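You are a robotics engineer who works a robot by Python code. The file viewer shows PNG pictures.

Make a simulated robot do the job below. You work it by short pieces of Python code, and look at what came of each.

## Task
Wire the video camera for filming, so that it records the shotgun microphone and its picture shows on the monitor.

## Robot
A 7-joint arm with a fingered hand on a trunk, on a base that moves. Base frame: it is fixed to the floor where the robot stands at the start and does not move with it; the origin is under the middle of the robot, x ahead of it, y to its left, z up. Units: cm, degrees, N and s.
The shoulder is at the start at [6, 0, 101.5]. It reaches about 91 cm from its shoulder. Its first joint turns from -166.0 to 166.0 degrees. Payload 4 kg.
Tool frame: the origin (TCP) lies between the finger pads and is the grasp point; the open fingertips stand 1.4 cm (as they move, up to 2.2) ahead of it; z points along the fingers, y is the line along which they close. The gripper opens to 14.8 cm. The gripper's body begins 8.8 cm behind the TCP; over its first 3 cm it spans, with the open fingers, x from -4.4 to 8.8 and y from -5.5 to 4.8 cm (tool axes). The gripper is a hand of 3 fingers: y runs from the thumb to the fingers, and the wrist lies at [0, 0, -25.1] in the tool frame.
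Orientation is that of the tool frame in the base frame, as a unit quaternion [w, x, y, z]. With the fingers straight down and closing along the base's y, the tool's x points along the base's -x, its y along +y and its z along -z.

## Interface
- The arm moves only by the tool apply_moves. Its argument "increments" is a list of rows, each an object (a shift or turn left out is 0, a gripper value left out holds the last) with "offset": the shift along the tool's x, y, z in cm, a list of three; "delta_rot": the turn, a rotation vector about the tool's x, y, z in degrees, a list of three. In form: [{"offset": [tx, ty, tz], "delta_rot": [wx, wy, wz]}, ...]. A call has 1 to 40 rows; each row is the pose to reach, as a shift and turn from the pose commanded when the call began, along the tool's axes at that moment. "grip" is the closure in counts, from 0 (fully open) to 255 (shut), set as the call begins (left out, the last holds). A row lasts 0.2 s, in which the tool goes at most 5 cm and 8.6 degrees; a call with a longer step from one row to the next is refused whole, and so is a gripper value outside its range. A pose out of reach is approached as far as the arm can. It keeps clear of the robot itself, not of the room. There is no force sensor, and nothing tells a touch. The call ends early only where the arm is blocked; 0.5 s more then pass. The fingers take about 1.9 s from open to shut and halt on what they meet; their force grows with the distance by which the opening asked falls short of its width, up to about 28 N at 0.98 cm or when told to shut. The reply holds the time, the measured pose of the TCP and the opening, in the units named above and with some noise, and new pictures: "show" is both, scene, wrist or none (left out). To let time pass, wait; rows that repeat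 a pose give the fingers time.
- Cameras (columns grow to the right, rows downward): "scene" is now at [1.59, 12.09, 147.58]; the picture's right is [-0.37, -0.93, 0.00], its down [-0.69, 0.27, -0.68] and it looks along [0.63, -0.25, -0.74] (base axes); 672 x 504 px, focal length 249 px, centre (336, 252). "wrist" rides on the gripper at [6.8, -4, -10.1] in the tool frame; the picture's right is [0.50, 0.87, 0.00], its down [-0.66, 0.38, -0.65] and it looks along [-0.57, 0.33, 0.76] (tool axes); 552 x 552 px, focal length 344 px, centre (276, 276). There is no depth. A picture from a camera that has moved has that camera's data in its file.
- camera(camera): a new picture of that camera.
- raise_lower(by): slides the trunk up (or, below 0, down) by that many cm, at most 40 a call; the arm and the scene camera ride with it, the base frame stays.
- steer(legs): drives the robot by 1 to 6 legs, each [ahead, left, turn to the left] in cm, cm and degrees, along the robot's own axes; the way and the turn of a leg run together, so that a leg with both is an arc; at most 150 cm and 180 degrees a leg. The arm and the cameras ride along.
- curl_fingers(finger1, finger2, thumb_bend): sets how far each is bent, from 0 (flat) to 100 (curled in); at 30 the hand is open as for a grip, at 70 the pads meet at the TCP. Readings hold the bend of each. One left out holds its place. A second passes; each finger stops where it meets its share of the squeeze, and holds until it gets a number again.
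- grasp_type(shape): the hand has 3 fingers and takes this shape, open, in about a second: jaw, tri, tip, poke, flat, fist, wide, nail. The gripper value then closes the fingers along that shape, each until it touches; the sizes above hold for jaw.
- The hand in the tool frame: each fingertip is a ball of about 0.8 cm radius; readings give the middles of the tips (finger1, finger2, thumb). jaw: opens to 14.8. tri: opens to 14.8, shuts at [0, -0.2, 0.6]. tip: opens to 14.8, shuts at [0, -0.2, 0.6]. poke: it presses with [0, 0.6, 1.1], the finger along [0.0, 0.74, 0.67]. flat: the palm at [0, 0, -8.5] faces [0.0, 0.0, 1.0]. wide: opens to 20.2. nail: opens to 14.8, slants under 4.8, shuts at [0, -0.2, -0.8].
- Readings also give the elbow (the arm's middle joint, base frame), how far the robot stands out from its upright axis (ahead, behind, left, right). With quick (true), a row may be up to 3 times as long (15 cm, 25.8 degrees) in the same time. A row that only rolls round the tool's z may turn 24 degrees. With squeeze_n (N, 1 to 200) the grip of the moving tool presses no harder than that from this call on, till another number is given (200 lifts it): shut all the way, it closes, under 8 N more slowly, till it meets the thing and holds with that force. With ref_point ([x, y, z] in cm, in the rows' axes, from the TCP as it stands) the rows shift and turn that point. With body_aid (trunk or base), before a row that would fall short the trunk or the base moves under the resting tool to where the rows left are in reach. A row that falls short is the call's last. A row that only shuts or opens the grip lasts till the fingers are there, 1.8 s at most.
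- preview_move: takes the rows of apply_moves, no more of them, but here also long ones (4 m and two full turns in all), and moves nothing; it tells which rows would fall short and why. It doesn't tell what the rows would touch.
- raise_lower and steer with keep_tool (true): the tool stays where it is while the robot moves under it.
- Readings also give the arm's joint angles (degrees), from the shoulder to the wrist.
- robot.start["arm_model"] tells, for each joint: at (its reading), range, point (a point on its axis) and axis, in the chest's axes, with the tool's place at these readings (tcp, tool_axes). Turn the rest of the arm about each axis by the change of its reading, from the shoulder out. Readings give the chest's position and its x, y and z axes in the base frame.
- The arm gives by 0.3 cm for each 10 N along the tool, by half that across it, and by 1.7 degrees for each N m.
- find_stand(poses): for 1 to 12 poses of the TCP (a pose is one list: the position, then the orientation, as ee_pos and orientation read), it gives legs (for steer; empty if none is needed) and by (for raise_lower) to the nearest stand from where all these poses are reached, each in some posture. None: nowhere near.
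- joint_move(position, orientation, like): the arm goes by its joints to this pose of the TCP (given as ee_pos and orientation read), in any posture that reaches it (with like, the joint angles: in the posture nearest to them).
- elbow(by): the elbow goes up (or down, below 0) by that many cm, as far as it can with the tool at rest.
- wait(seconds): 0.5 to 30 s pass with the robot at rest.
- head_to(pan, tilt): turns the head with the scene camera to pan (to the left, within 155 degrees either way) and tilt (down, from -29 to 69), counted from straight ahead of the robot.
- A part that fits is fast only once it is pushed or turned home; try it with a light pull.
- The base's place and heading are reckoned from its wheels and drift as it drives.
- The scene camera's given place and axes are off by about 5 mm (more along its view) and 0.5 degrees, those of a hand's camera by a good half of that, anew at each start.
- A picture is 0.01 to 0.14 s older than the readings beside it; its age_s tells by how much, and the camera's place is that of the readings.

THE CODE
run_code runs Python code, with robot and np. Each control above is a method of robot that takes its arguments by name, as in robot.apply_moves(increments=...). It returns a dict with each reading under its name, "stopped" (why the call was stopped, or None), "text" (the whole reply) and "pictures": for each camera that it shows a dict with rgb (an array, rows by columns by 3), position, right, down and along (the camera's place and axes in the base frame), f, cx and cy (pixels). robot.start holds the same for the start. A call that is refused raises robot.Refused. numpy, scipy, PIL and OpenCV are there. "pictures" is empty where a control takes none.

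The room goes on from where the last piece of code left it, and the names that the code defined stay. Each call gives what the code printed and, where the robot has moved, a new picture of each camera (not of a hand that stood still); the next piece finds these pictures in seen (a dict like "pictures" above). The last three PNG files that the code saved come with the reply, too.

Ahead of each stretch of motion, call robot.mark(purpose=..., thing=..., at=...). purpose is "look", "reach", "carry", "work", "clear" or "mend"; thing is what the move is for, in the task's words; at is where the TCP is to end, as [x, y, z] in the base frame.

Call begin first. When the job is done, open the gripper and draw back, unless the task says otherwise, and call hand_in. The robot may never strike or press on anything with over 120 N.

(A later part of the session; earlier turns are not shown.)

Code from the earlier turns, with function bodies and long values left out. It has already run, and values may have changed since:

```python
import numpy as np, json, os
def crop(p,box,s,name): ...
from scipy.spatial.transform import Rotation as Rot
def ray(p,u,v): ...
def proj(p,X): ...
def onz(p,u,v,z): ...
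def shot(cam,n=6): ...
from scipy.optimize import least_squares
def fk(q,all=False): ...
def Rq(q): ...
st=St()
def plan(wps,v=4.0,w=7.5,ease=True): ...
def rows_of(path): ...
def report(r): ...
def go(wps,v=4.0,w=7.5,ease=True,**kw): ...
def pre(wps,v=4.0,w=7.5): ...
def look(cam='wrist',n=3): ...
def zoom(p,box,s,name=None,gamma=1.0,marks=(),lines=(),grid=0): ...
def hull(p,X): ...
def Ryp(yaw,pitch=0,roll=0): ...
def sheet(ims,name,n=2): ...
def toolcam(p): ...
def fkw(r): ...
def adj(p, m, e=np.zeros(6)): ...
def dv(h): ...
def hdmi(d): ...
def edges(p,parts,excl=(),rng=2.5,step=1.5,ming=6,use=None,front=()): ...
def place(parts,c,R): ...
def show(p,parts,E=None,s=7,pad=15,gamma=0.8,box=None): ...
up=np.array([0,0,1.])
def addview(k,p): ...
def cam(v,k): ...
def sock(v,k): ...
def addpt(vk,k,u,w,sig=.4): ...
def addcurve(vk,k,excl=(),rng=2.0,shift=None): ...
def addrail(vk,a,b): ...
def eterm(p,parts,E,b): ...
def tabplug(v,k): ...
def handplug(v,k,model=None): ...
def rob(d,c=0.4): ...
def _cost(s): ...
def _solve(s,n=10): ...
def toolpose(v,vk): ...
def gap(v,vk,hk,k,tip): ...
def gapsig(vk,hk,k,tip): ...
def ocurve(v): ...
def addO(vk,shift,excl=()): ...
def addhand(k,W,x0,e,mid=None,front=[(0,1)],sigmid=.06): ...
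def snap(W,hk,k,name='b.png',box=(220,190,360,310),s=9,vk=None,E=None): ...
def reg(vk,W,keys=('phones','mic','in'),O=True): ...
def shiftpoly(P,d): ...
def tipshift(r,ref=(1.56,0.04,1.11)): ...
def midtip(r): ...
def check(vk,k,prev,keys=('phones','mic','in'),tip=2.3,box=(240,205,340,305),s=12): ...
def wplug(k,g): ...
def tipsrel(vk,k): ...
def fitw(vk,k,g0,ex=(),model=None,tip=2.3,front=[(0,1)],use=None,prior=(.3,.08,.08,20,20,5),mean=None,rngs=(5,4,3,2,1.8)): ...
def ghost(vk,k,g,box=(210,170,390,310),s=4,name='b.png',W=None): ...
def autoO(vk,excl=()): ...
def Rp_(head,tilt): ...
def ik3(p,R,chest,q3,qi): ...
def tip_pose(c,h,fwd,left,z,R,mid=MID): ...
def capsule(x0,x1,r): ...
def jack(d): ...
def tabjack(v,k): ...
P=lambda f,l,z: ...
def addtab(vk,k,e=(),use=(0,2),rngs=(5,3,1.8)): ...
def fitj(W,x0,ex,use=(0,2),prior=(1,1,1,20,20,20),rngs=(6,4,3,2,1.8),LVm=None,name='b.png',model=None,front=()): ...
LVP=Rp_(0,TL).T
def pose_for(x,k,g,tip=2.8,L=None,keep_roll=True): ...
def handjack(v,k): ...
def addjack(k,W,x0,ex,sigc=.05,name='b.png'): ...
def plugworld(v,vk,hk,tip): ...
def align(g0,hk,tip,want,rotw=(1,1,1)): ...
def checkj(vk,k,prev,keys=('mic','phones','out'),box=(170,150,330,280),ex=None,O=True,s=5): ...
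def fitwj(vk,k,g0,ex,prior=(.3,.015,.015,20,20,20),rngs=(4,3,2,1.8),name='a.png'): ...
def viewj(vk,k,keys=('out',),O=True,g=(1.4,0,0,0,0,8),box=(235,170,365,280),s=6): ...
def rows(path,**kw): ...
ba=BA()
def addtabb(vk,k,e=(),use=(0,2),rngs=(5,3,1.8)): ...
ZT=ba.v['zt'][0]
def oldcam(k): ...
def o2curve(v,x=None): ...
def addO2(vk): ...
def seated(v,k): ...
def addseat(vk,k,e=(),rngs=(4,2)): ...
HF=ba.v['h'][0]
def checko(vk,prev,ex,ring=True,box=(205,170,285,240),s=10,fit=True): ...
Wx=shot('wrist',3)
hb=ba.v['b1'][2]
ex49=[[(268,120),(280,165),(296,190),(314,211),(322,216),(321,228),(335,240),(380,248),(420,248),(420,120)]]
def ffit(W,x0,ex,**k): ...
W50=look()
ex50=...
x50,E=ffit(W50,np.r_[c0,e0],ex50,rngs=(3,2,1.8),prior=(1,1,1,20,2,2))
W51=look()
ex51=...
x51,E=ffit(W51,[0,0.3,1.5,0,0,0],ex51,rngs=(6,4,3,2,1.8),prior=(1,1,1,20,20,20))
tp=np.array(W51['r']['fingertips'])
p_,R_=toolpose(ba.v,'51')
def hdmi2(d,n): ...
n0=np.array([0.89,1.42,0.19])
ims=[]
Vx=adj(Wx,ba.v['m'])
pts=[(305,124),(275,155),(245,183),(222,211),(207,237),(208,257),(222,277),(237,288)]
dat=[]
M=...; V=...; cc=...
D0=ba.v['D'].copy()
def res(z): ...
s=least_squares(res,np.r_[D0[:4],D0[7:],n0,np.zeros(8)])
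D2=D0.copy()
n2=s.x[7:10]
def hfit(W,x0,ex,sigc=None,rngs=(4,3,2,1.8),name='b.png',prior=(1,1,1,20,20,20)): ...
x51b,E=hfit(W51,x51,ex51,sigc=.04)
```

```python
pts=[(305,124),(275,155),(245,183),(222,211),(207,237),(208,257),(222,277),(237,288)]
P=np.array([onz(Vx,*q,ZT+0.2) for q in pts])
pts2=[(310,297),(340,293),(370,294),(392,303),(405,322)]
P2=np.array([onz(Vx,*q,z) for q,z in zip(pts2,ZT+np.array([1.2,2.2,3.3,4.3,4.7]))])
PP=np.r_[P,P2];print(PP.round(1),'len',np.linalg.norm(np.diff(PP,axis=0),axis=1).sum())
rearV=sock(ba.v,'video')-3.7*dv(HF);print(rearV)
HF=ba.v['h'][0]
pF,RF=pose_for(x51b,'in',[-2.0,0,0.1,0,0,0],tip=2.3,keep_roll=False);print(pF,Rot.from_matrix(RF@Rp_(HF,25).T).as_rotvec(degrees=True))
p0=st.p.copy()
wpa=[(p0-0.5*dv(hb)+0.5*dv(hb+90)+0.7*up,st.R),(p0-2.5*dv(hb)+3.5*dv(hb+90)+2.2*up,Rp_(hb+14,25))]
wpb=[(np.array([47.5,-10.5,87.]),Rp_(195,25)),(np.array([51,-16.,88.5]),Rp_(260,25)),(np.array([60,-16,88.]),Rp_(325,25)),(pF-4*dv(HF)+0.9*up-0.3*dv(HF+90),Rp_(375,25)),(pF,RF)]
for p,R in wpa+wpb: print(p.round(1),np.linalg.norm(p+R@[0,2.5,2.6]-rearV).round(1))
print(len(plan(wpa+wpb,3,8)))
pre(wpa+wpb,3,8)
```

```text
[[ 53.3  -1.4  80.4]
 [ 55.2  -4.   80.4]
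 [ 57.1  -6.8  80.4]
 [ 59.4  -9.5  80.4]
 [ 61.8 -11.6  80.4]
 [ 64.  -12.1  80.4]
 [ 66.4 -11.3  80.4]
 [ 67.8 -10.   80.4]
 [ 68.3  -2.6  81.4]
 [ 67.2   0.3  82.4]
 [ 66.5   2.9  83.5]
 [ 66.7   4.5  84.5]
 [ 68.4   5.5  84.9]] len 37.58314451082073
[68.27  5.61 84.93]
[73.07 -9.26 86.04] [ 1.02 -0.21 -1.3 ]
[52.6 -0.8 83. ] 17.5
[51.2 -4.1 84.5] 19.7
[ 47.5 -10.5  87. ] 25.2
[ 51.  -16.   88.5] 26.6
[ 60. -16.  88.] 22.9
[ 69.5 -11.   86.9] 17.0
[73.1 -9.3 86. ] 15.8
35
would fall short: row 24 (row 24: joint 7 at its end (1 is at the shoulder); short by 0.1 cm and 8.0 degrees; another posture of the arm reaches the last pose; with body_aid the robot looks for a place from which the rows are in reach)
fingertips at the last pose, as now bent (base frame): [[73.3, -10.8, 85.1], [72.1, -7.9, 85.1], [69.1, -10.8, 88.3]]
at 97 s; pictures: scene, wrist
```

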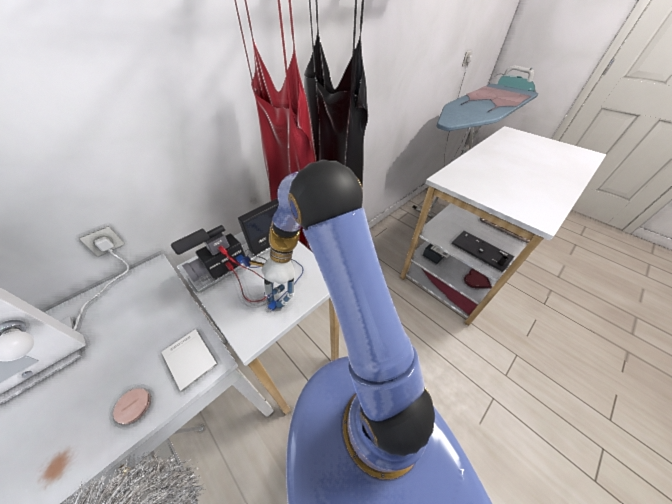

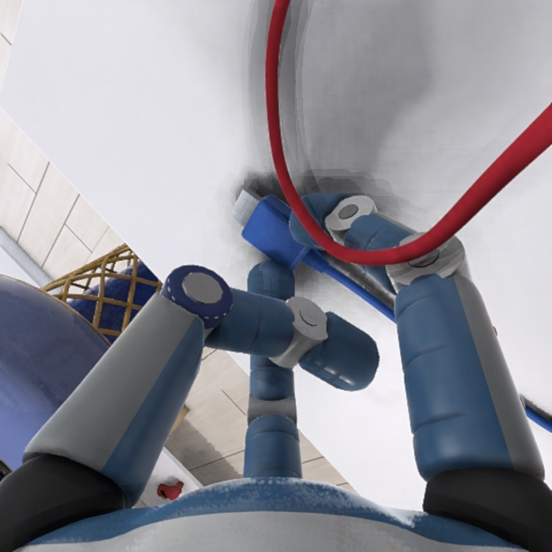

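```python
am=robot.start['arm_model'];print(am)
for W in st.log[-22:]:
    r=W['r'];R=Rq(r['orientation']);f=R@LVP[:,0];print(r['time'],r['ee_pos'],round(np.degrees(np.arctan2(f[1],f[0]))),r['joint angles'],r['chest position'],r.get('elbow'))
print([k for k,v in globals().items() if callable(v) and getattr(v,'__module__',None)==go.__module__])
print(st.r.keys())
```

```text
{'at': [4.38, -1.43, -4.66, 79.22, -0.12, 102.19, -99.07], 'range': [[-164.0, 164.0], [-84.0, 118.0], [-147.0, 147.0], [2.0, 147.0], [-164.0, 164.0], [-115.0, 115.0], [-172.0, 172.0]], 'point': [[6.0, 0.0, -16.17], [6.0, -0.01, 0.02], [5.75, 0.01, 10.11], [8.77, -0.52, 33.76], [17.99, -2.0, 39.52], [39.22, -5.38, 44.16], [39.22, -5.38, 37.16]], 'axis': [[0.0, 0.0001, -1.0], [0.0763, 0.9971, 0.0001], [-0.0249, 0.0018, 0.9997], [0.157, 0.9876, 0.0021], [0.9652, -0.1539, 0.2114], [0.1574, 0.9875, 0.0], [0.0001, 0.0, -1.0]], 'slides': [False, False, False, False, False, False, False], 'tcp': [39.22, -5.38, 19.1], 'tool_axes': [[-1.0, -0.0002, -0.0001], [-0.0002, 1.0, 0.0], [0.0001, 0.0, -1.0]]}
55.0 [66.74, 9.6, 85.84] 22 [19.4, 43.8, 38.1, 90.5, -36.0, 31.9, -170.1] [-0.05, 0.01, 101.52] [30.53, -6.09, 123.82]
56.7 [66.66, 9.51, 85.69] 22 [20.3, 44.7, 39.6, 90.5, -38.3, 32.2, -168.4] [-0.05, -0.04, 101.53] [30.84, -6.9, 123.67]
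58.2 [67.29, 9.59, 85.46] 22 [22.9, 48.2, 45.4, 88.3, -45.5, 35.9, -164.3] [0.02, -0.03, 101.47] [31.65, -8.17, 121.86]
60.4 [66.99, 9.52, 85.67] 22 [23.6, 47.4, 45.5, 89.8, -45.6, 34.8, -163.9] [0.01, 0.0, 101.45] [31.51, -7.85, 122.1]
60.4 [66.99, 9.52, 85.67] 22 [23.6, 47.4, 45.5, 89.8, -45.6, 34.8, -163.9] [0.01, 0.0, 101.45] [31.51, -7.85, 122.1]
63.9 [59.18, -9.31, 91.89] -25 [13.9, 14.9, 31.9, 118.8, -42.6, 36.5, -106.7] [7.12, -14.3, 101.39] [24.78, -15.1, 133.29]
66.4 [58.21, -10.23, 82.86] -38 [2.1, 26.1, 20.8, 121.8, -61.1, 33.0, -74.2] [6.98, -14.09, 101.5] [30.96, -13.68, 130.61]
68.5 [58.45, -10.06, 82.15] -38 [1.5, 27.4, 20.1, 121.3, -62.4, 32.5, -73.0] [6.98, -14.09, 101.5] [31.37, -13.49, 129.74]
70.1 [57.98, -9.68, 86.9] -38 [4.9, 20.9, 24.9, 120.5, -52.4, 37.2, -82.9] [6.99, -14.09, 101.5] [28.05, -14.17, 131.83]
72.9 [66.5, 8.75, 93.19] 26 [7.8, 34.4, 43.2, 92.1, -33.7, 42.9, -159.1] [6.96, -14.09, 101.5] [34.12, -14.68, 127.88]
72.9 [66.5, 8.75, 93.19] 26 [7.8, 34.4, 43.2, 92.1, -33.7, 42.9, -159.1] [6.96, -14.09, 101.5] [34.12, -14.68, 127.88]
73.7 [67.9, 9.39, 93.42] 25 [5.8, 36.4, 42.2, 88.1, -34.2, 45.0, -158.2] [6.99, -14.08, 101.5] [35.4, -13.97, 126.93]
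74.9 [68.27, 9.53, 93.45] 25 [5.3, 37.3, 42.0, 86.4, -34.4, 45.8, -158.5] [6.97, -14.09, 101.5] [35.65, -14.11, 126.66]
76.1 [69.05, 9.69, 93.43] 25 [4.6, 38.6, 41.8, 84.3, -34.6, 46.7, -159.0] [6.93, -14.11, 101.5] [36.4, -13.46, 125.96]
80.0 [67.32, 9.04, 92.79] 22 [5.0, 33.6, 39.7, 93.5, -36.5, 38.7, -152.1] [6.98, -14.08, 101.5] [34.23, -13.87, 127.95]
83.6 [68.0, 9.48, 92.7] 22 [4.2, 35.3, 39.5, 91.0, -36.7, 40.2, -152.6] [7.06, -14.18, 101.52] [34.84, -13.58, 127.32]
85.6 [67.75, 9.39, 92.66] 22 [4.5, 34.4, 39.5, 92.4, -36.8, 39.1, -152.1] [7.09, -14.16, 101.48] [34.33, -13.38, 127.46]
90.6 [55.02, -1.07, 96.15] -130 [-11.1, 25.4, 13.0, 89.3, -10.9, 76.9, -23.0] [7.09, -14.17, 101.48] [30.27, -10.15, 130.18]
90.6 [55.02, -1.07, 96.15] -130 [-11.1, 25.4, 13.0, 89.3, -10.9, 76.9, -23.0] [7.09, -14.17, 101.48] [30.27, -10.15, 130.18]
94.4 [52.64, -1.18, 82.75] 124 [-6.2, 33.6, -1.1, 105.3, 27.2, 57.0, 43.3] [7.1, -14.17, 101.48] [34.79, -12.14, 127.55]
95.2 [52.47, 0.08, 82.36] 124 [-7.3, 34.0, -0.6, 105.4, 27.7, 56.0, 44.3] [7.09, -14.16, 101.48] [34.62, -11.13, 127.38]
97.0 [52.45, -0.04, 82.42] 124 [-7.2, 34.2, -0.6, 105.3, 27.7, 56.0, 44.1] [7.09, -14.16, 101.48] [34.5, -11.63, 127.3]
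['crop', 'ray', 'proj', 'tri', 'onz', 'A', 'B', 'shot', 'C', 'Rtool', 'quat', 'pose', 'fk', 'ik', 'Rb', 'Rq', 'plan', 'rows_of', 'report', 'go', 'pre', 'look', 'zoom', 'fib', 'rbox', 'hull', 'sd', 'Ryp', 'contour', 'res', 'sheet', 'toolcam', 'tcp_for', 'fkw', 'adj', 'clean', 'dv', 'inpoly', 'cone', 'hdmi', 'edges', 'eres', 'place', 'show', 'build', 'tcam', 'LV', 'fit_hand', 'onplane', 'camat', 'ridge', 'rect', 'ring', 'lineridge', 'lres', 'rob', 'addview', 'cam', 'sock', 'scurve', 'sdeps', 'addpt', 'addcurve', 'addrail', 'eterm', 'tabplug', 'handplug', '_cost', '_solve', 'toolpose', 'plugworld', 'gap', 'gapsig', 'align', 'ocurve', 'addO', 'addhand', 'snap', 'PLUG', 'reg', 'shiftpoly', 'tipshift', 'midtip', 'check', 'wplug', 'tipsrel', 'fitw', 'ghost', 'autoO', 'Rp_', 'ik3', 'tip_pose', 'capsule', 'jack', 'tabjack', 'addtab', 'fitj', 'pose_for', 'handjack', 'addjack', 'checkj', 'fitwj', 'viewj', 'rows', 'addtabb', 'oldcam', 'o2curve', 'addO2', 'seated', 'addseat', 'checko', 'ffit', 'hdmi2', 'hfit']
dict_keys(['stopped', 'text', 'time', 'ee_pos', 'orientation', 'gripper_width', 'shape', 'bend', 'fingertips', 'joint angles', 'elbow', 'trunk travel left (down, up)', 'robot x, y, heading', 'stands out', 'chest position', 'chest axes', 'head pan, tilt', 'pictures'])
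at 97 s; pictures: none, as the robot has not moved
```

```python
ch=np.array([7.09,-14.16,101.48])
pE=pF+2.6*dv(HF)
for dch in ([0,0,0],[0,0,10],[0,0,-10],[0,-12,0],[0,-20,0],[8,-12,0],[-6,0,0]):
    print('chest shift',dch)
    qi=np.array([20,44,40,90,-38,32,-168.])
    for q3 in (20,30,40,50,60,70,80):
        q,e=ik3(pE,RF,ch+dch,q3,qi);qi=q
        print('   ',q.round(0),round(e,2),(fk(q,True)[2][3]+ch+dch).round(0))
```

```text
chest shift [0, 0, 0]
    [  12.   41.   20.   87.   -8.   30. -194.] 0.0 [ 38. -18. 125.]
    [  18.   43.   30.   87.  -21.   31. -184.] 0.0 [ 38. -20. 124.]
    [  24.   46.   40.   87.  -34.   33. -175.] 0.0 [ 38. -23. 123.]
    [  30.   50.   50.   87.  -47.   37. -167.] 0.0 [ 38. -25. 121.]
    [  34.   56.   60.   87.  -59.   43. -161.] 0.0 [ 39. -28. 119.]
    [  38.   63.   70.   87.  -70.   50. -156.] 0.0 [ 39. -30. 116.]
    [  40.   71.   80.   87.  -80.   58. -154.] 0.0 [ 40. -32. 112.]
chest shift [0, 0, 10]
    [  12.   52.   20.   88.  -16.   19. -189.] 0.0 [ 41. -19. 130.]
    [  18.   54.   30.   88.  -37.   21. -173.] 0.0 [ 41. -22. 129.]
    [  24.   58.   40.   88.  -53.   26. -162.] 0.0 [ 41. -24. 127.]
    [  30.   63.   50.   88.  -67.   32. -155.] 0.0 [ 41. -27. 125.]
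    [  34.   69.   60.   88.  -78.   39. -151.] 0.0 [ 41. -30. 122.]
    [  38.   76.   70.   88.  -88.   48. -149.] 0.0 [ 41. -32. 118.]
    [  40.   85.   80.   88.  -97.   57. -149.] 0.0 [ 41. -33. 114.]
chest shift [0, 0, -10]
    [  11.   34.   20.   80.   -4.   43. -195.] 0.0 [ 35. -17. 118.]
    [  18.   36.   30.   80.  -13.   44. -189.] 0.0 [ 35. -19. 117.]
    [  23.   38.   40.   80.  -22.   45. -183.] 0.0 [ 35. -21. 116.]
    [  29.   41.   50.   80.  -32.   47. -177.] 0.0 [ 36. -23. 115.]
    [  33.   46.   60.   80.  -43.   51. -171.] 0.0 [ 36. -26. 114.]
    [  37.   52.   70.   80.  -54.   56. -166.] 0.0 [ 37. -28. 111.]
    [  39.   59.   80.   80.  -64.   62. -161.] 0.0 [ 38. -30. 109.]
chest shift [0, -12, 0]
    [  -2.   44.   20.   82.  -19.   31. -173.] 0.0 [ 39. -24. 123.]
    [   4.   46.   30.   82.  -31.   34. -165.] 0.0 [ 40. -26. 123.]
    [  10.   49.   40.   82.  -43.   37. -158.] 0.0 [ 40. -29. 121.]
    [  15.   53.   50.   82.  -55.   41. -151.] 0.0 [ 41. -31. 120.]
    [  20.   58.   60.   82.  -65.   47. -147.] 0.0 [ 42. -33. 118.]
    [  23.   65.   70.   82.  -76.   54. -144.] 0.0 [ 43. -35. 115.]
    [  25.   72.   80.   82.  -85.   62. -142.] 0.0 [ 44. -37. 111.]
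chest shift [0, -20, 0]
    [ -11.   48.   20.   74.  -24.   36. -163.] 0.0 [ 40. -28. 121.]
    [  -5.   50.   30.   74.  -36.   38. -156.] 0.0 [ 41. -30. 121.]
    [  -0.   53.   40.   74.  -47.   42. -150.] 0.0 [ 42. -32. 119.]
    [   5.   57.   50.   74.  -58.   46. -145.] 0.0 [ 43. -34. 118.]
    [   8.   62.   60.   74.  -68.   52. -141.] 0.0 [ 44. -36. 116.]
    [  11.   67.   70.   74.  -78.   58. -139.] 0.0 [ 45. -37. 113.]
    [  13.   74.   80.   74.  -88.   65. -138.] 0.0 [ 46. -38. 110.]
chest shift [8, -12, 0]
    [  -2.   33.   20.  102.  -22.   22. -166.] 0.0 [ 42. -24. 128.]
    [   6.   35.   30.  102.  -35.   24. -155.] 0.0 [ 43. -26. 127.]
    [  13.   38.   40.  102.  -47.   28. -146.] 0.0 [ 44. -29. 126.]
    [  19.   42.   50.  102.  -58.   33. -139.] 0.0 [ 45. -31. 125.]
    [  25.   48.   60.  102.  -68.   39. -133.] 0.0 [ 46. -34. 123.]
    [  30.   55.   70.  102.  -78.   48. -130.] 0.0 [ 47. -37. 120.]
    [  33.   65.   80.  102.  -87.   58. -128.] 0.0 [ 49. -40. 115.]
chest shift [-6, 0, 0]
    [   9.   51.   20.   68.  -10.   39. -194.] 0.0 [ 35. -17. 120.]
    [  14.   53.   30.   68.  -22.   40. -187.] 0.0 [ 36. -20. 119.]
    [  19.   56.   40.   68.  -34.   42. -181.] 0.0 [ 36. -22. 118.]
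    [  23.   60.   50.   68.  -46.   46. -175.] 0.0 [ 36. -24. 117.]
    [  27.   64.   60.   68.  -57.   50. -170.] 0.0 [ 36. -25. 115.]
    [  30.   69.   70.   68.  -68.   56. -167.] 0.0 [ 37. -27. 112.]
    [  31.   75.   80.   68.  -78.   62. -164.] 0.0 [ 37. -28. 109.]
at 97 s; pictures: none, as the robot has not moved
```

```python
def tryp(wps,v,w):
    path=plan(wps,v,w)
    if len(path)>40: path=[path[i] for i in np.linspace(0,len(path)-1,40).round().astype(int)]
    t=robot.preview_move(increments=rows_of(path))['text'];print(len(path),t.split('\n')[0][:260])
    import re
    m=re.search(r'row (\d+)',t)
    if m:
        p,R=path[int(m.group(1))-1];f=R@LVP[:,0];print('     at',p.round(1),np.degrees(np.arctan2(f[1],f[0]))%360)
tryp(wpa+wpb,3,8)
tryp(wpa+wpb,3,6.8)
# coarse first part, fine last part
path=plan(wpa+wpb[:2],12,25,False);sv=(st.p,st.R);st.p,st.R=path[-1];p2=plan(wpb[2:],2,4,False);st.p,st.R=sv
print(len(path),len(p2));print(robot.preview_move(increments=rows_of(path+p2))['text'])
alt=[(np.array([48.,-8.,87.]),Rp_(195,25)),(np.array([50,-11.,88.]),Rp_(250,25)),(np.array([57,-11,88.]),Rp_(315,25)),(pF-4*dv(HF)+0.9*up,Rp_(372,25)),(pF,RF)]
tryp(wpa+alt,3,7)
qi=np.array(st.r['joint angles'])
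for p,R in plan(wpa+wpb,9,24):
    q,e=ik3(p,R,ch,0,qi);qi=q;f=R@LVP[:,0];print(round(np.degrees(np.arctan2(f[1],f[0]))%360),q.round(0))
```

```text
35 would fall short: row 24 (row 24: joint 7 at its end (1 is at the shoulder); short by 0.1 cm and 8.0 degrees; another posture of the arm reaches the last pose; with body_aid the robot looks for a place from which the rows are in reach)
     at [ 57.1 -16.   88.2] 304.1483987685207
40 would fall short: row 28 (row 28: joint 7 at its end (1 is at the shoulder); short by 0.1 cm and 5.0 degrees; another posture of the arm reaches the last pose; with body_aid the robot looks for a place from which the rows are in reach)
     at [ 57.5 -16.   88.1] 306.80237662588934
6 31
would fall short: row 17, 18, 19 (row 17: joint 7 at its end (1 is at the shoulder); short by 0.1 cm and 8.0 degrees; another posture of the arm reaches the last pose; with body_aid the robot looks for a place from which the rows are in reach)
fingertips at the last pose, as now bent (base frame): [[73.3, -10.8, 85.1], [72.1, -7.9, 85.1], [69.1, -10.8, 88.3]]
39 would fall short: row 28, 29 (row 28: joint 7 at its end (1 is at the shoulder); short by 0.1 cm and 8.0 degrees; another posture of the arm reaches the last pose; with body_aid the robot looks for a place from which the rows are in reach)
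     at [ 56.4 -11.   88. ] 309.670819143277
132 [ -4.  33.   0. 105.  23.  61.  38.]
154 [ -4.  32.   0. 102.  13.  68.  23.]
176 [ -6.  31.   0. 102.   4.  71.   8.]
198 [ -9.  28.   0. 105.  -4.  71.  -7.]
220 [-11.  27.   0. 106. -13.  69. -23.]
242 [-12.  24.   0. 110. -21.  64. -38.]
265 [-12.  21.   0. 115. -29.  56. -53.]
287 [-12.  19.   0. 117. -35.  47. -69.]
309 [-10.  18.   0. 119. -39.  36. -88.]
331 [  -6.   19.    0.  119.  -35.   25. -116.]
353 [  -3.   23.    0.  113.  -13.   20. -158.]
15 [  -0.   30.    0.  103.   15.   24. -207.]
21 [  -1.   36.    0.   94.   20.   28. -216.]
at 97 s; pictures: scene, wrist
```

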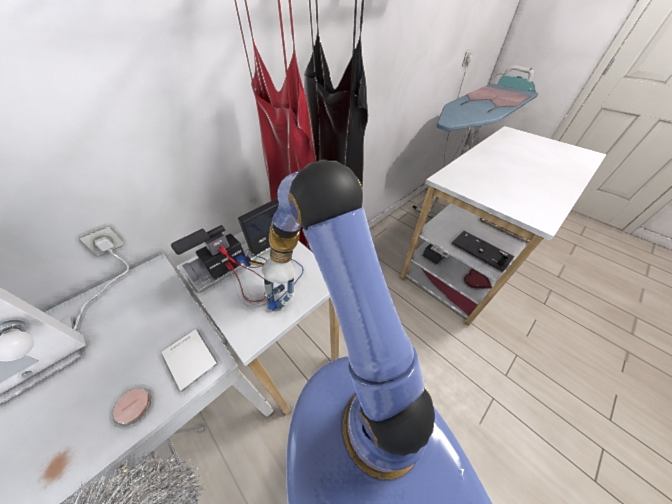

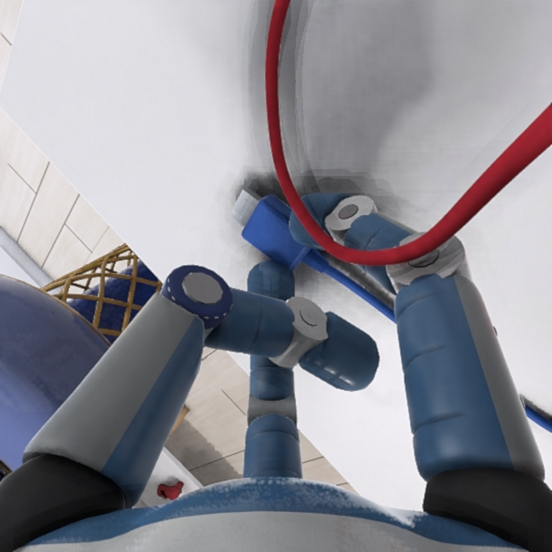

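```python
def rows_un(path):
    rw=rows_of(path);prev=np.zeros(3)
    for x in rw:
        v=np.array(x['delta_rot']);n=np.linalg.norm(v)
        if n>1e-6:
            alt=v*(1-360/n)
            if np.linalg.norm(alt-prev)<np.linalg.norm(v-prev): v=alt
        x['delta_rot']=[round(float(a),4) for a in v];prev=v
    return rw
path=plan(wpa+wpb,3,8)
print(robot.preview_move(increments=rows_un(path))['text'])
```

```text
every row is in reach
fingertips at the last pose, as now bent (base frame): [[73.3, -10.8, 85.1], [72.1, -7.9, 85.1], [69.1, -10.8, 88.3]]
at 97 s; pictures: scene, wrist
```

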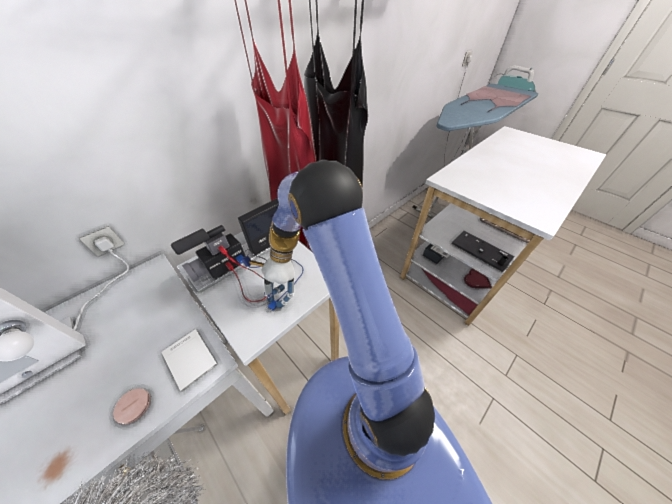

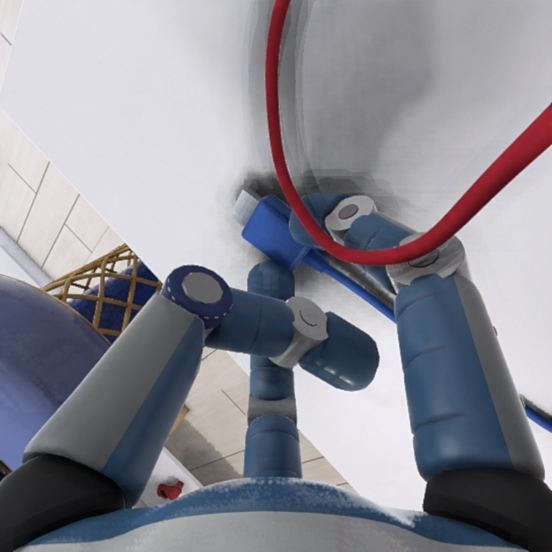

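```python
robot.mark(purpose='carry',thing='other video cable plug to the monitor IN socket',at=[float(x) for x in pF])
r=go(wpa+[(np.array([47.3,-8.0,86.]),Rp_(172,25)),(np.array([45.5,-12.5,86.8]),Rp_(208,25))],v=2.2,w=7.5)
shot('wrist',1);W52=look();S52=shot('scene',3)
exh=[[(310,180),(299,197),(288,213),(287,226),(292,239),(303,248),(322,253),(345,262),(400,300),(420,268),(420,180)],[(245,275),(254,263),(268,258),(285,260),(296,272),(297,300),(245,300)]]
x52,E=hfit(W52,x51b,exh,sigc=.05,rngs=(7,5,3,2,1.8))
crop(S52,(190,200,370,360),6,'a.png')
```

```text
t 99.9 stopped None ee [45.18, -12.33, 86.92] err [-0.32  0.17  0.12] rot err [ 0.25 -0.04 -0.48]
  q [-4.2, 24.5, 5.8, 112.0, -10.2, 67.9, -11.7] bend [66.0, 66.0, 100.0] tips [[1.31, 0.83, 0.58], [-1.27, 0.78, 0.57], [0.03, 2.8, -3.77]] chest [7.08, -14.16, 101.48]
in hand [-0.15  0.25  1.95 -2.18  6.14  8.98] +- [0.02 0.01 0.03 0.62 1.1  1.19] cost 52.9
   tips in plug frame [array([-0.94, -1.31,  1.33]), array([-0.99,  1.24,  0.96])]
at 100 s; pictures: scene, wrist, b.png, a.png
```

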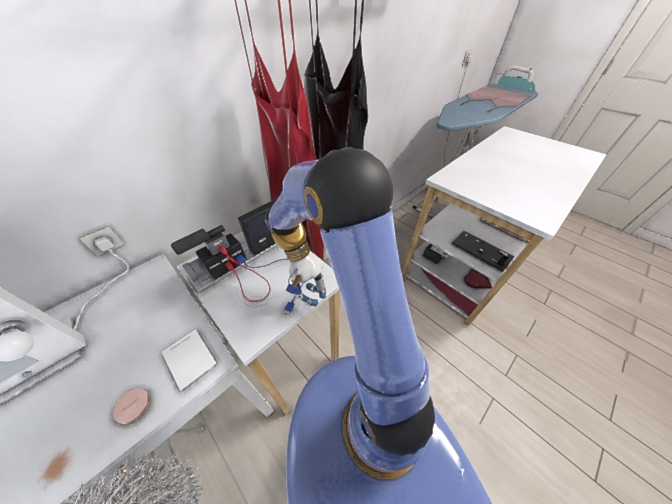

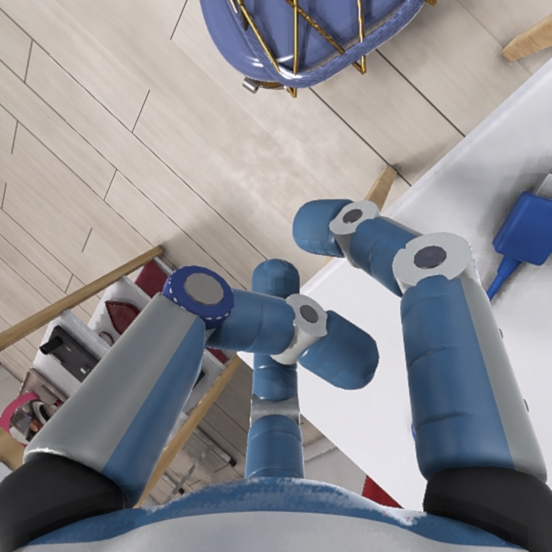

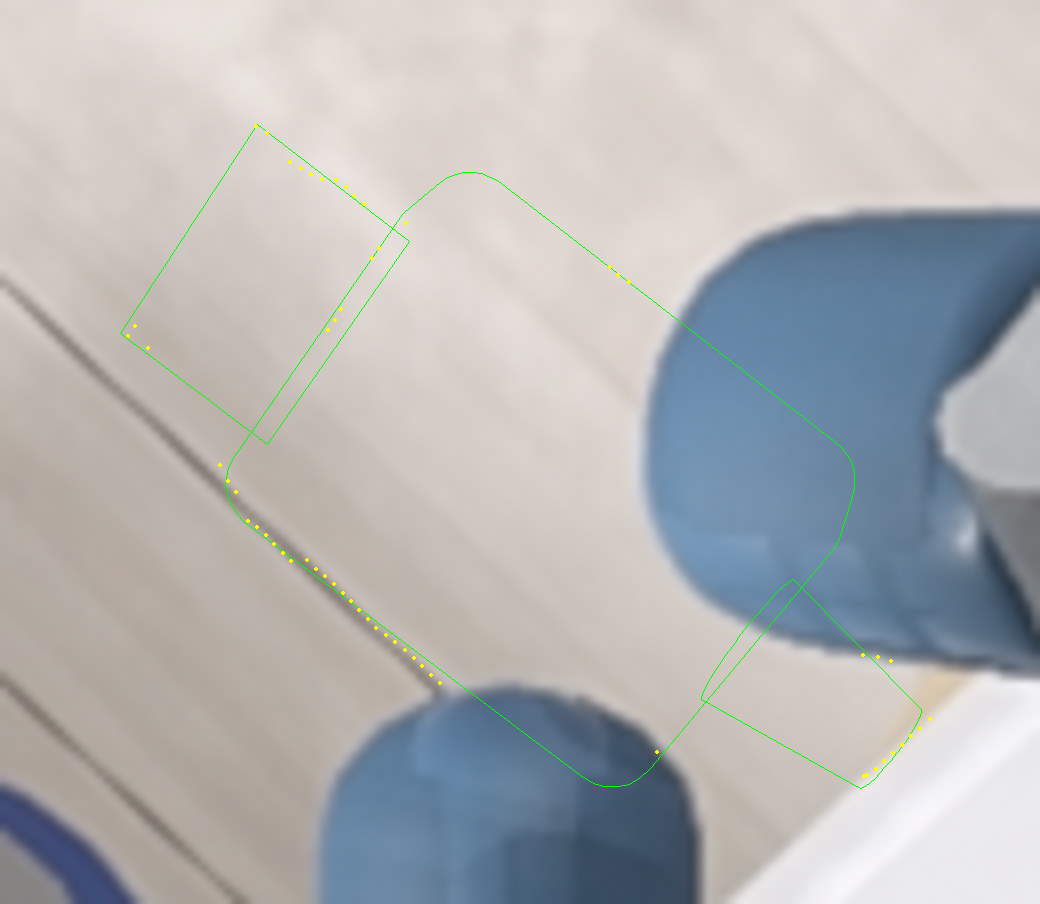

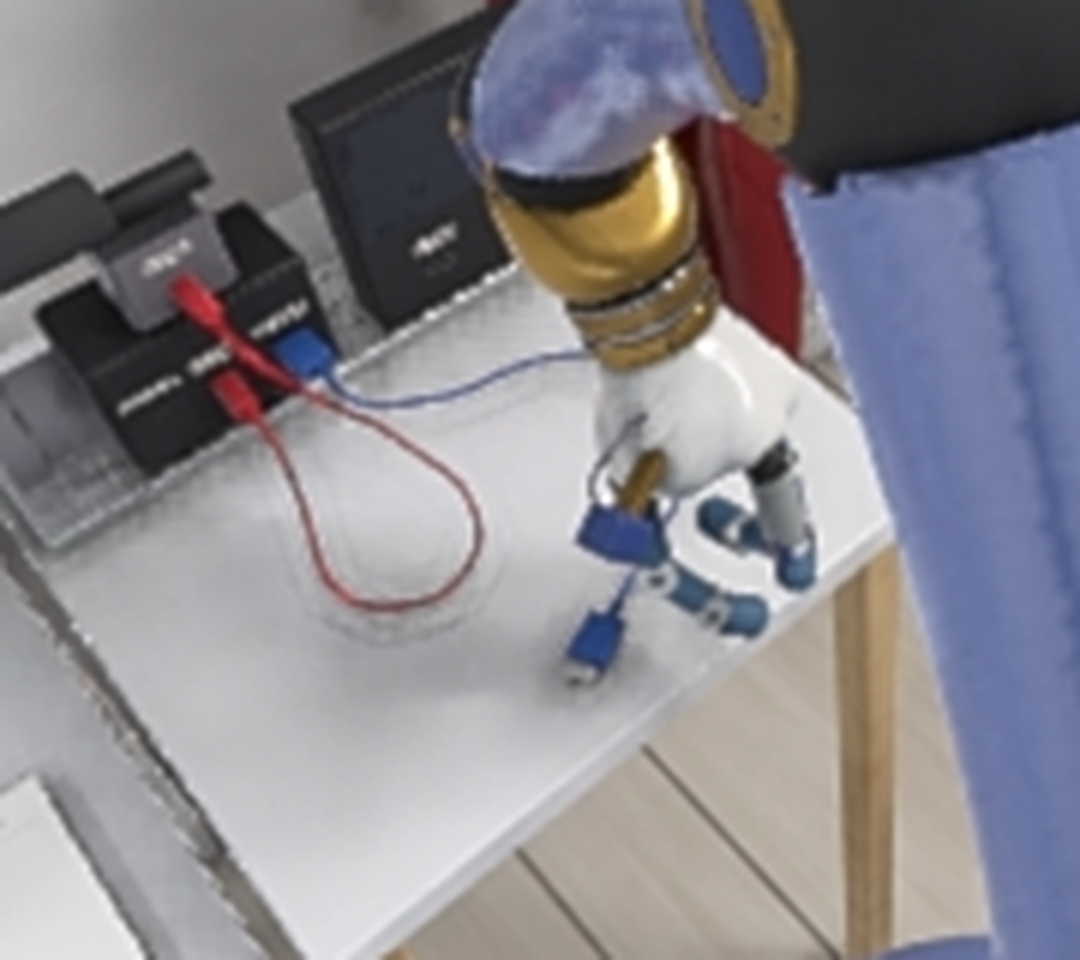

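```python
addview('52',W52);V=cam(ba.v,'52')
c3=onz(V,529,229,ZT+0.8);rr_=onz(V,503,273,ZT+0.6);h3=np.degrees(np.arctan2(*(c3-rr_)[1::-1]));print(c3,h3)
ba.par('b3',np.array([c3[0],c3[1],h3,0.]),[2,2,20,2])
ex52=[[(549,100),(600,100),(600,320),(549,320)]]
E=addtabb('52','b3',ex52,rngs=(8,5,3,1.8));print(ba.v['b3'],ba.v['zt'],ba.v['e52'])
show(cam(ba.v,'52'),tabplug(ba.v,'b3'),E,s=7).save('a.png')
# table's front edge
Pe=np.array([onz(V,*q,ZT) for q in[(410,187),(480,126),(545,70),(310,280)]]);print(Pe)
# distal joint of finger1 from the pictures
Vt=adj(toolcam(W50),ba.v['m']);nn=np.array([.5,-.866,0])
for W,us in((W50,[(388,201),(472,248)]),(W52,[(353,215),(431,257)])):
    t=np.array(W['r']['fingertips'][0])
    for u,off in zip(us,(.85,1.0)):
        o,d=ray(Vt,*u);P=o+d*((t+off*nn-o)@nn)/(d@nn)-off*nn;print(t,P.round(2),'level rel. tip',(LVP.T@(P-t)).round(2))
```

```text
[49.57 -3.94 80.95] 141.8459679468356
[ 49.73  -3.79 137.    -3.48] [80.17] [-0.02  0.05 -0.08 -0.    0.02  0.01]
[[ 45.97  -7.8   80.15]
 [ 44.72  -4.38  80.15]
 [ 43.82  -1.88  80.15]
 [ 48.88 -14.95  80.15]]
[2.55 1.42 0.6 ] [ 3.81  2.15 -1.1 ] level rel. tip [-1.38 -1.26  1.23]
[2.55 1.42 0.6 ] [ 4.75  2.69 -4.38] level rel. tip [-3.26 -2.2   3.98]
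[1.31 0.83 0.58] [ 2.8   1.69 -0.83] level rel. tip [-1.37 -1.49  0.91]
[1.31 0.83 0.58] [ 4.02  2.39 -4.07] level rel. tip [-3.38 -2.71  3.55]
at 100 s; pictures: a.png
```

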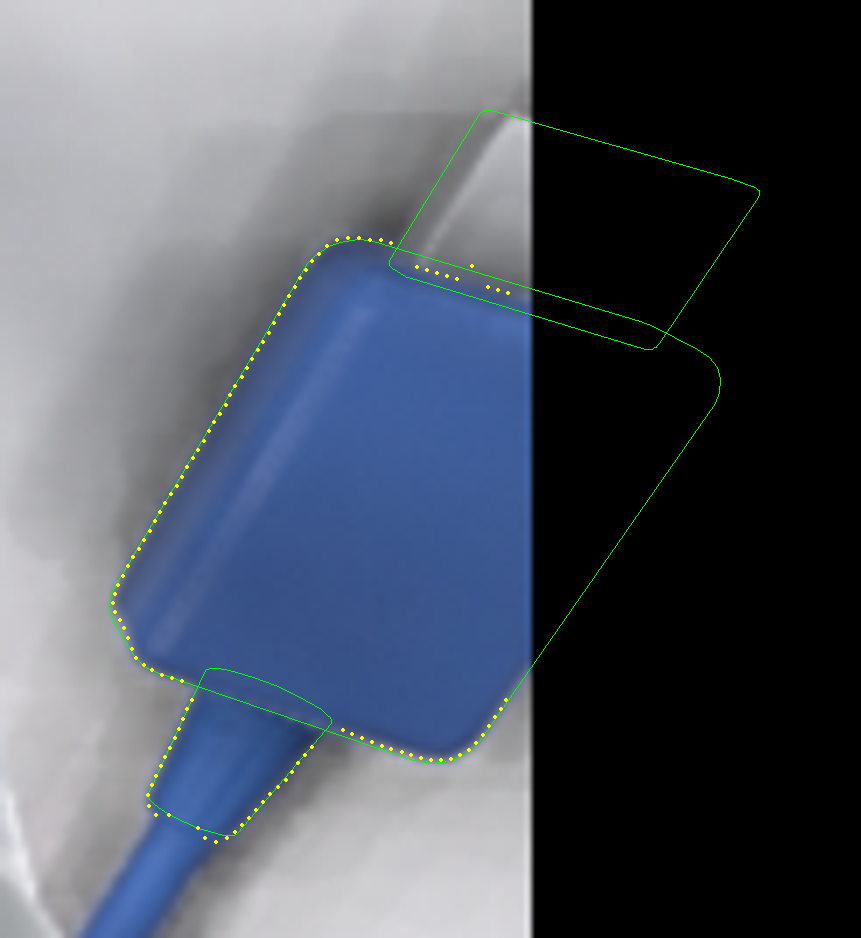

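```python
cb=np.r_[ba.v['b3'][:2],ZT];hb=ba.v['b3'][2];Rg=Rp_(hb,25)
mid60=np.array([0.05,1.31,0.62])
pC=tip_pose(cb,hb,-0.9,0.0,ZT+1.75,Rg,mid60)+[0.22,0.05,0.05]
robot.mark(purpose='mend',thing='slipped video cable plug: grip it anew, lower',at=[float(x) for x in pC-0.9*up])
r=robot.curl_fingers(finger1=60,finger2=60);report(r)
r=go([(np.array([48.6,-7.2,85.8]),Rp_(165,25)),(pC+1.2*up-0.5*dv(hb),Rg),(pC,Rg)],v=2.5,w=8)
shot('wrist',1);W53=look();addview('53',W53)
zoom(W53,(200,130,400,330),5,'a.png',gamma=.9,lines=[hull(cam(ba.v,'53'),X)[0] for X in tabplug(ba.v,'b3')],grid=20)
```

```text
t 100.7 stopped None ee [45.26, -12.41, 87.05] err [-0.24  0.09  0.25] rot err [ 0.11  0.1  -0.2 ]
  q [-4.2, 24.6, 5.8, 112.0, -10.4, 67.9, -11.9] bend [60.0, 60.0, 100.0] tips [[2.33, 1.24, 0.58], [-2.28, 1.29, 0.58], [0.03, 2.8, -3.77]] chest [7.09, -14.17, 101.48]
t 103.3 stopped None ee [49.8, -3.6, 82.86] err [-0.1   0.16 -0.21] rot err [ 0.03  0.31 -0.34]
  q [-4.5, 32.1, -0.4, 107.7, 21.5, 59.8, 33.4] bend [60.0, 60.0, 99.0] tips [[2.33, 1.24, 0.58], [-2.28, 1.29, 0.58], [0.03, 2.8, -3.77]] chest [7.1, -14.17, 101.48]
at 103 s; pictures: scene, wrist, a.png
```

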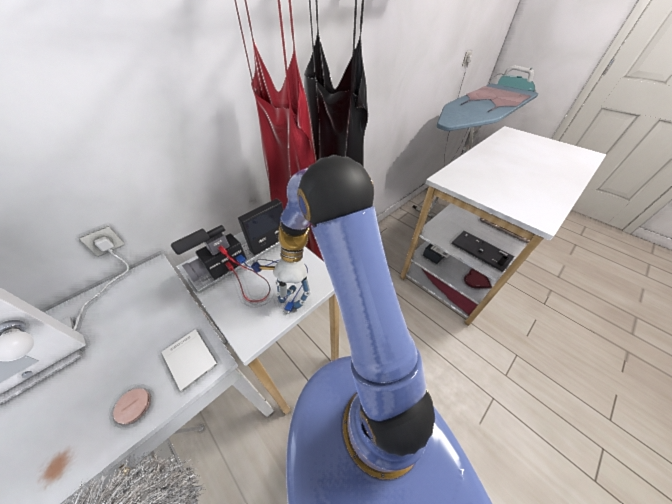

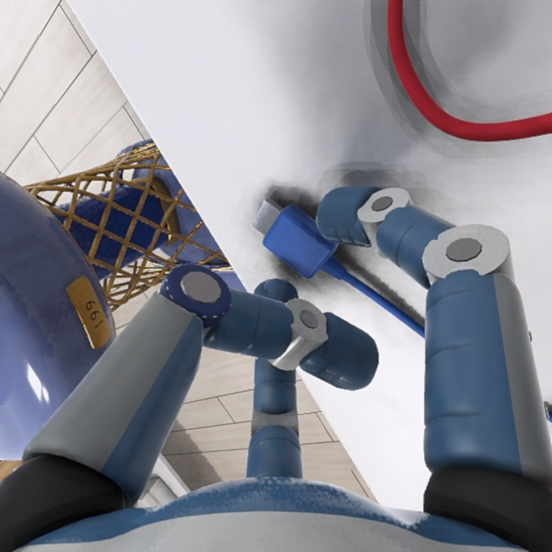

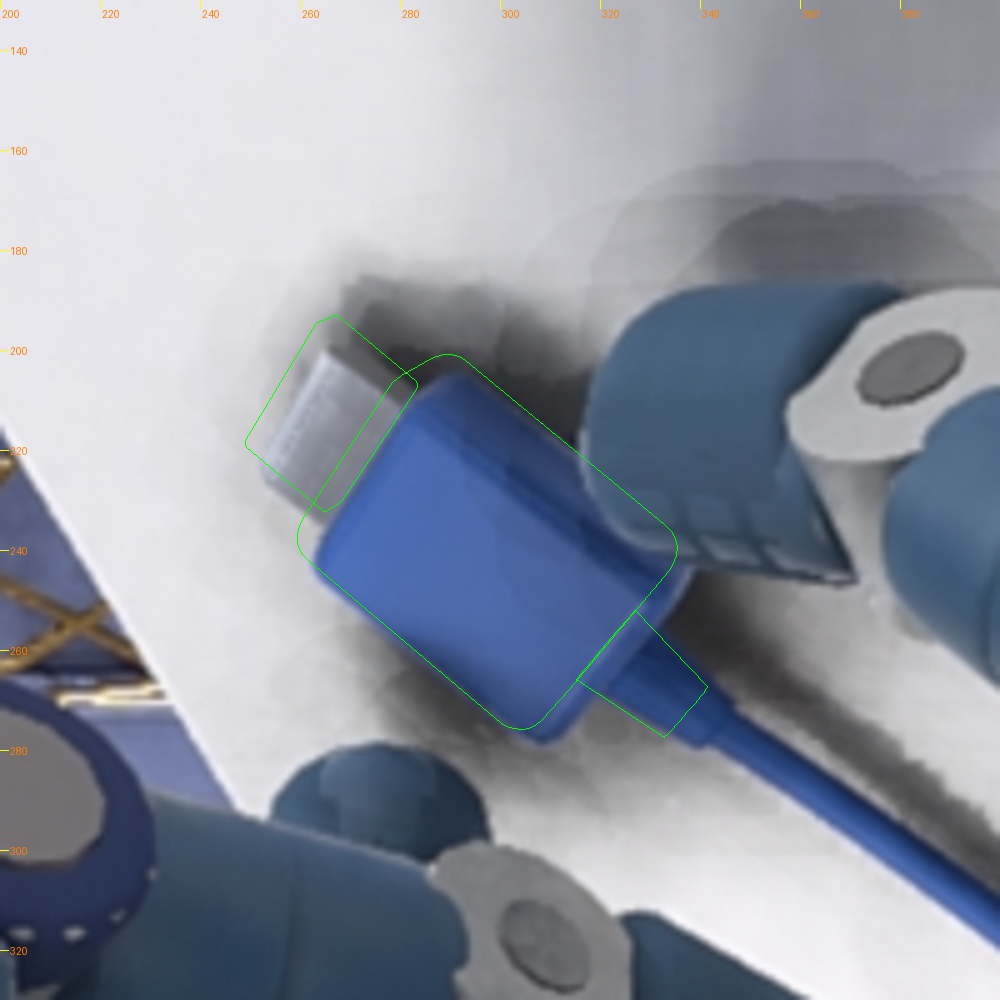

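```python
ex53=[[(318,195),(314,215),(317,229),(326,239),(340,245),(380,250),(420,250),(420,180),(330,180)],[(252,292),(262,279),(283,277),(299,290),(299,310),(252,310)]]
x53,E=hfit(W53,[0,1.05,1.85,1,0,0],ex53,rngs=(7,5,3,2,1.8))
p_,R_=toolpose(ba.v,'53');print('plug world',p_+R_@x53[:3],'height',(p_+R_@x53[:3])[2]-ba.v['zt'][0])
tp=np.array(W53['r']['fingertips'])
print('tip z by readings',[(np.array(W53['r']['ee_pos'])+Rq(W53['r']['orientation'])@t)[2]-ba.v['zt'][0] for t in tp[:2]])
print('level', [LVP.T@(t-x53[:3]) for t in tp[:2]])
print('fk',fkw(W53['r'])[0],fkw(W50['r'])[0],fkw(W51['r'])[0])
```

```text
in hand [-0.08  1.26  1.93  1.33 -0.74  1.29] +- [0.02 0.01 0.03 0.4  0.74 0.97] cost 16.8
   tips in plug frame [array([-0.63, -2.37,  1.27]), array([-0.56,  2.24,  1.15])]
plug world [49.91 -3.93 80.86] height 0.691791796374531
tip z by readings [np.float64(1.6273361631172918), np.float64(1.6212112036352835)]
level [array([-0.55, -2.41,  1.23]), array([-0.6 ,  2.2 ,  1.21])]
fk [49.81 -3.6  83.07] [52.49  0.16 82.52] [52.53  0.09 82.41]
at 103 s; pictures: b.png
```

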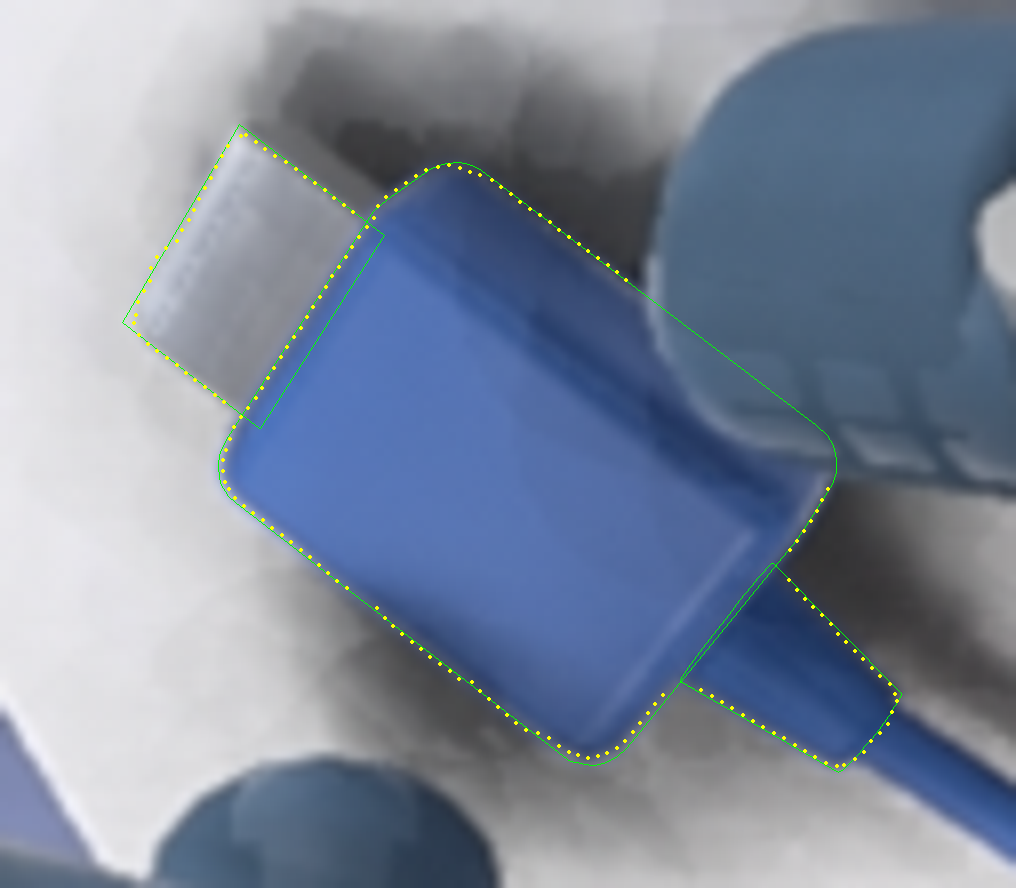

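```python
Rg=Rp_(hb+1.0,25)
r=go([(st.p-0.2*dv(hb)+0.08*dv(hb+90)-1.1*up,Rg)],v=0.45)
print('fk',fkw(r)[0])
shot('wrist',1);W54=look();addview('54',W54)
x54,E=hfit(W54,[0,0.68,1.0,0,0,0],ex53,rngs=(7,5,3,2,1.8))
print('level', [LVP.T@(t-x54[:3]) for t in np.array(r['fingertips'])[:2]])
```

```text
t 104.2 stopped None ee [49.91, -3.88, 82.01] err [-0.08  0.08  0.04] rot err [ 0.22  0.33 -0.48]
  q [-4.2, 33.6, -0.3, 107.3, 21.2, 59.1, 32.2] bend [60.0, 60.0, 100.0] tips [[2.33, 1.24, 0.58], [-2.28, 1.29, 0.58], [0.03, 2.8, -3.77]] chest [7.1, -14.17, 101.48]
fk [49.93 -3.88 82.07]
in hand [-0.02  0.58  1.18  0.37 -0.59  1.4 ] +- [0.01 0.01 0.02 0.39 0.67 1.  ] cost 16.2
   tips in plug frame [array([-0.87, -2.33,  0.31]), array([-0.88,  2.28,  0.18])]
level [array([-0.85, -2.35,  0.26]), array([-0.9 ,  2.26,  0.24])]
at 104 s; pictures: scene, wrist, b.png
```

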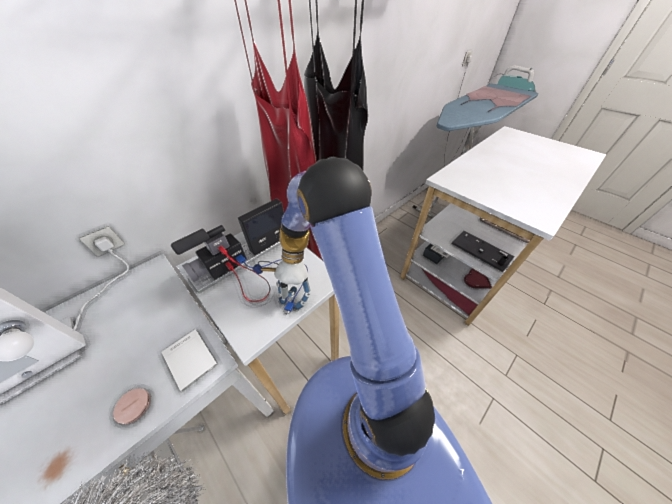

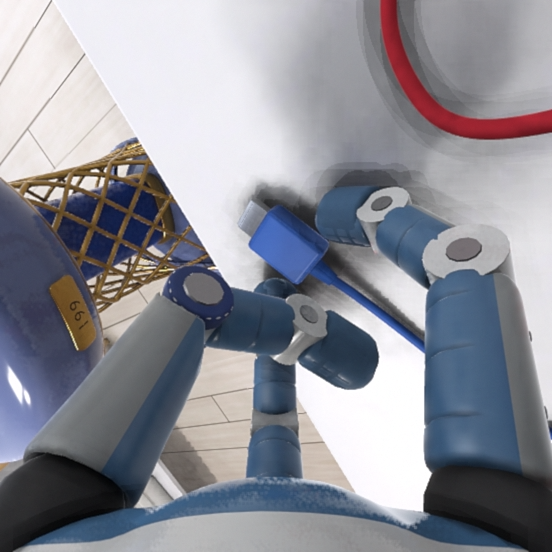

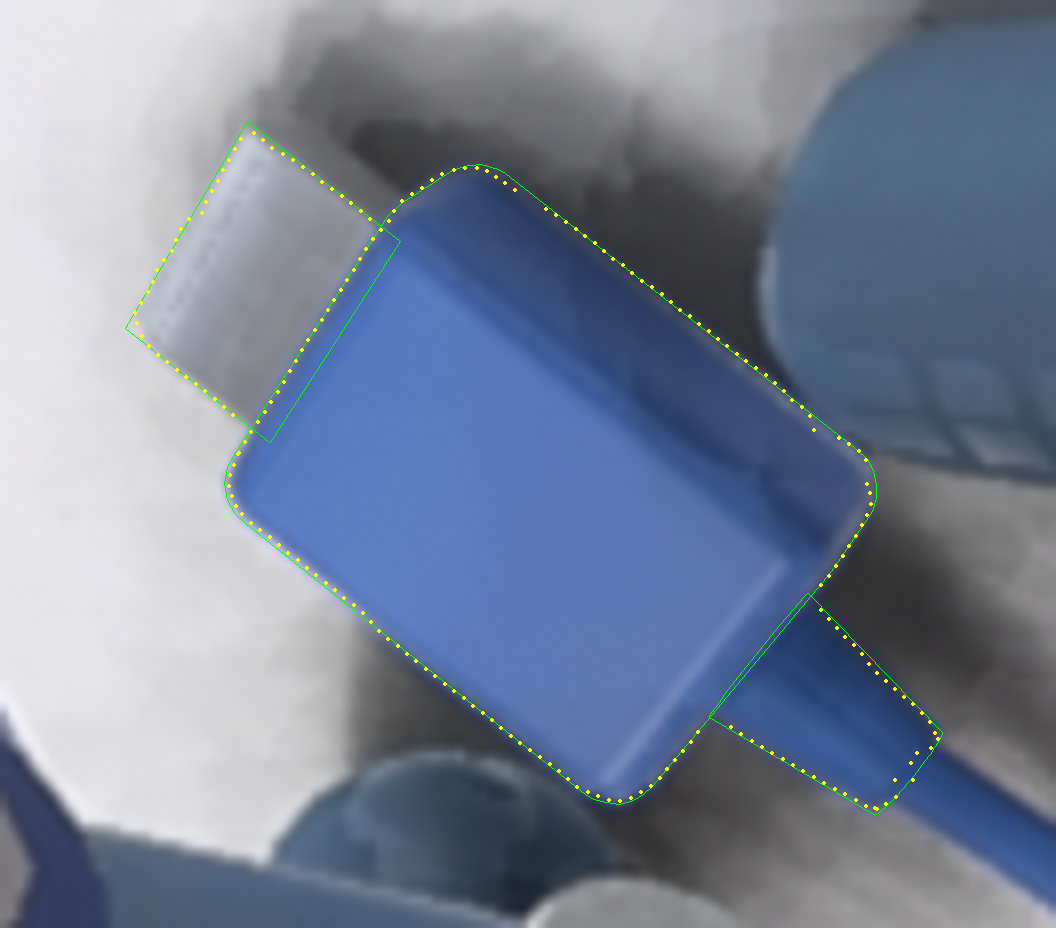

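```python
r=go([(st.p+0.15*dv(hb)+0.03*dv(hb+90)-0.27*up,st.R)],v=0.45);print('fk',fkw(r)[0])
r=robot.curl_fingers(finger1=66.5,finger2=66.5);report(r);print('fk',fkw(r)[0])
shot('wrist',1);W55=look();addview('55',W55)
x55,E=hfit(W55,[0,0.2,1.25,0,0,0],exh,rngs=(7,5,3,2,1.8))
print('level', [LVP.T@(t-x55[:3]) for t in np.array(r['fingertips'])[:2]])
```

```text
t 104.9 stopped None ee [49.76, -3.91, 82.06] err [-0.1  -0.03  0.36] rot err [ 0.08  0.11 -0.38]
  q [-4.3, 33.5, -0.3, 107.6, 21.3, 58.6, 32.1] bend [61.0, 61.0, 100.0] tips [[2.17, 1.26, 0.44], [-2.18, 1.23, 0.52], [0.03, 2.8, -3.77]] chest [7.07, -14.18, 101.49]
fk [49.89 -3.83 81.99]
t 106.2 stopped None ee [49.67, -3.78, 82.06] err [-0.19  0.1   0.36] rot err [ 0.18  0.16 -0.39]
  q [-4.3, 33.5, -0.3, 107.7, 21.3, 58.7, 32.1] bend [64.0, 64.0, 100.0] tips [[1.55, 0.94, 0.67], [-1.62, 0.93, 0.72], [0.03, 2.8, -3.77]] chest [6.95, -14.01, 101.44]
fk [49.65 -3.66 81.93]
in hand [ 0.04  0.47  1.14 -0.07 -0.24  1.08] +- [0.01 0.01 0.02 0.37 0.63 0.87] cost 13.4
   tips in plug frame [array([-0.62, -1.51,  0.25]), array([-0.6 ,  1.66,  0.15])]
level [array([-0.62, -1.51,  0.22]), array([-0.59,  1.66,  0.18])]
at 106 s; pictures: scene, wrist, b.png
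```

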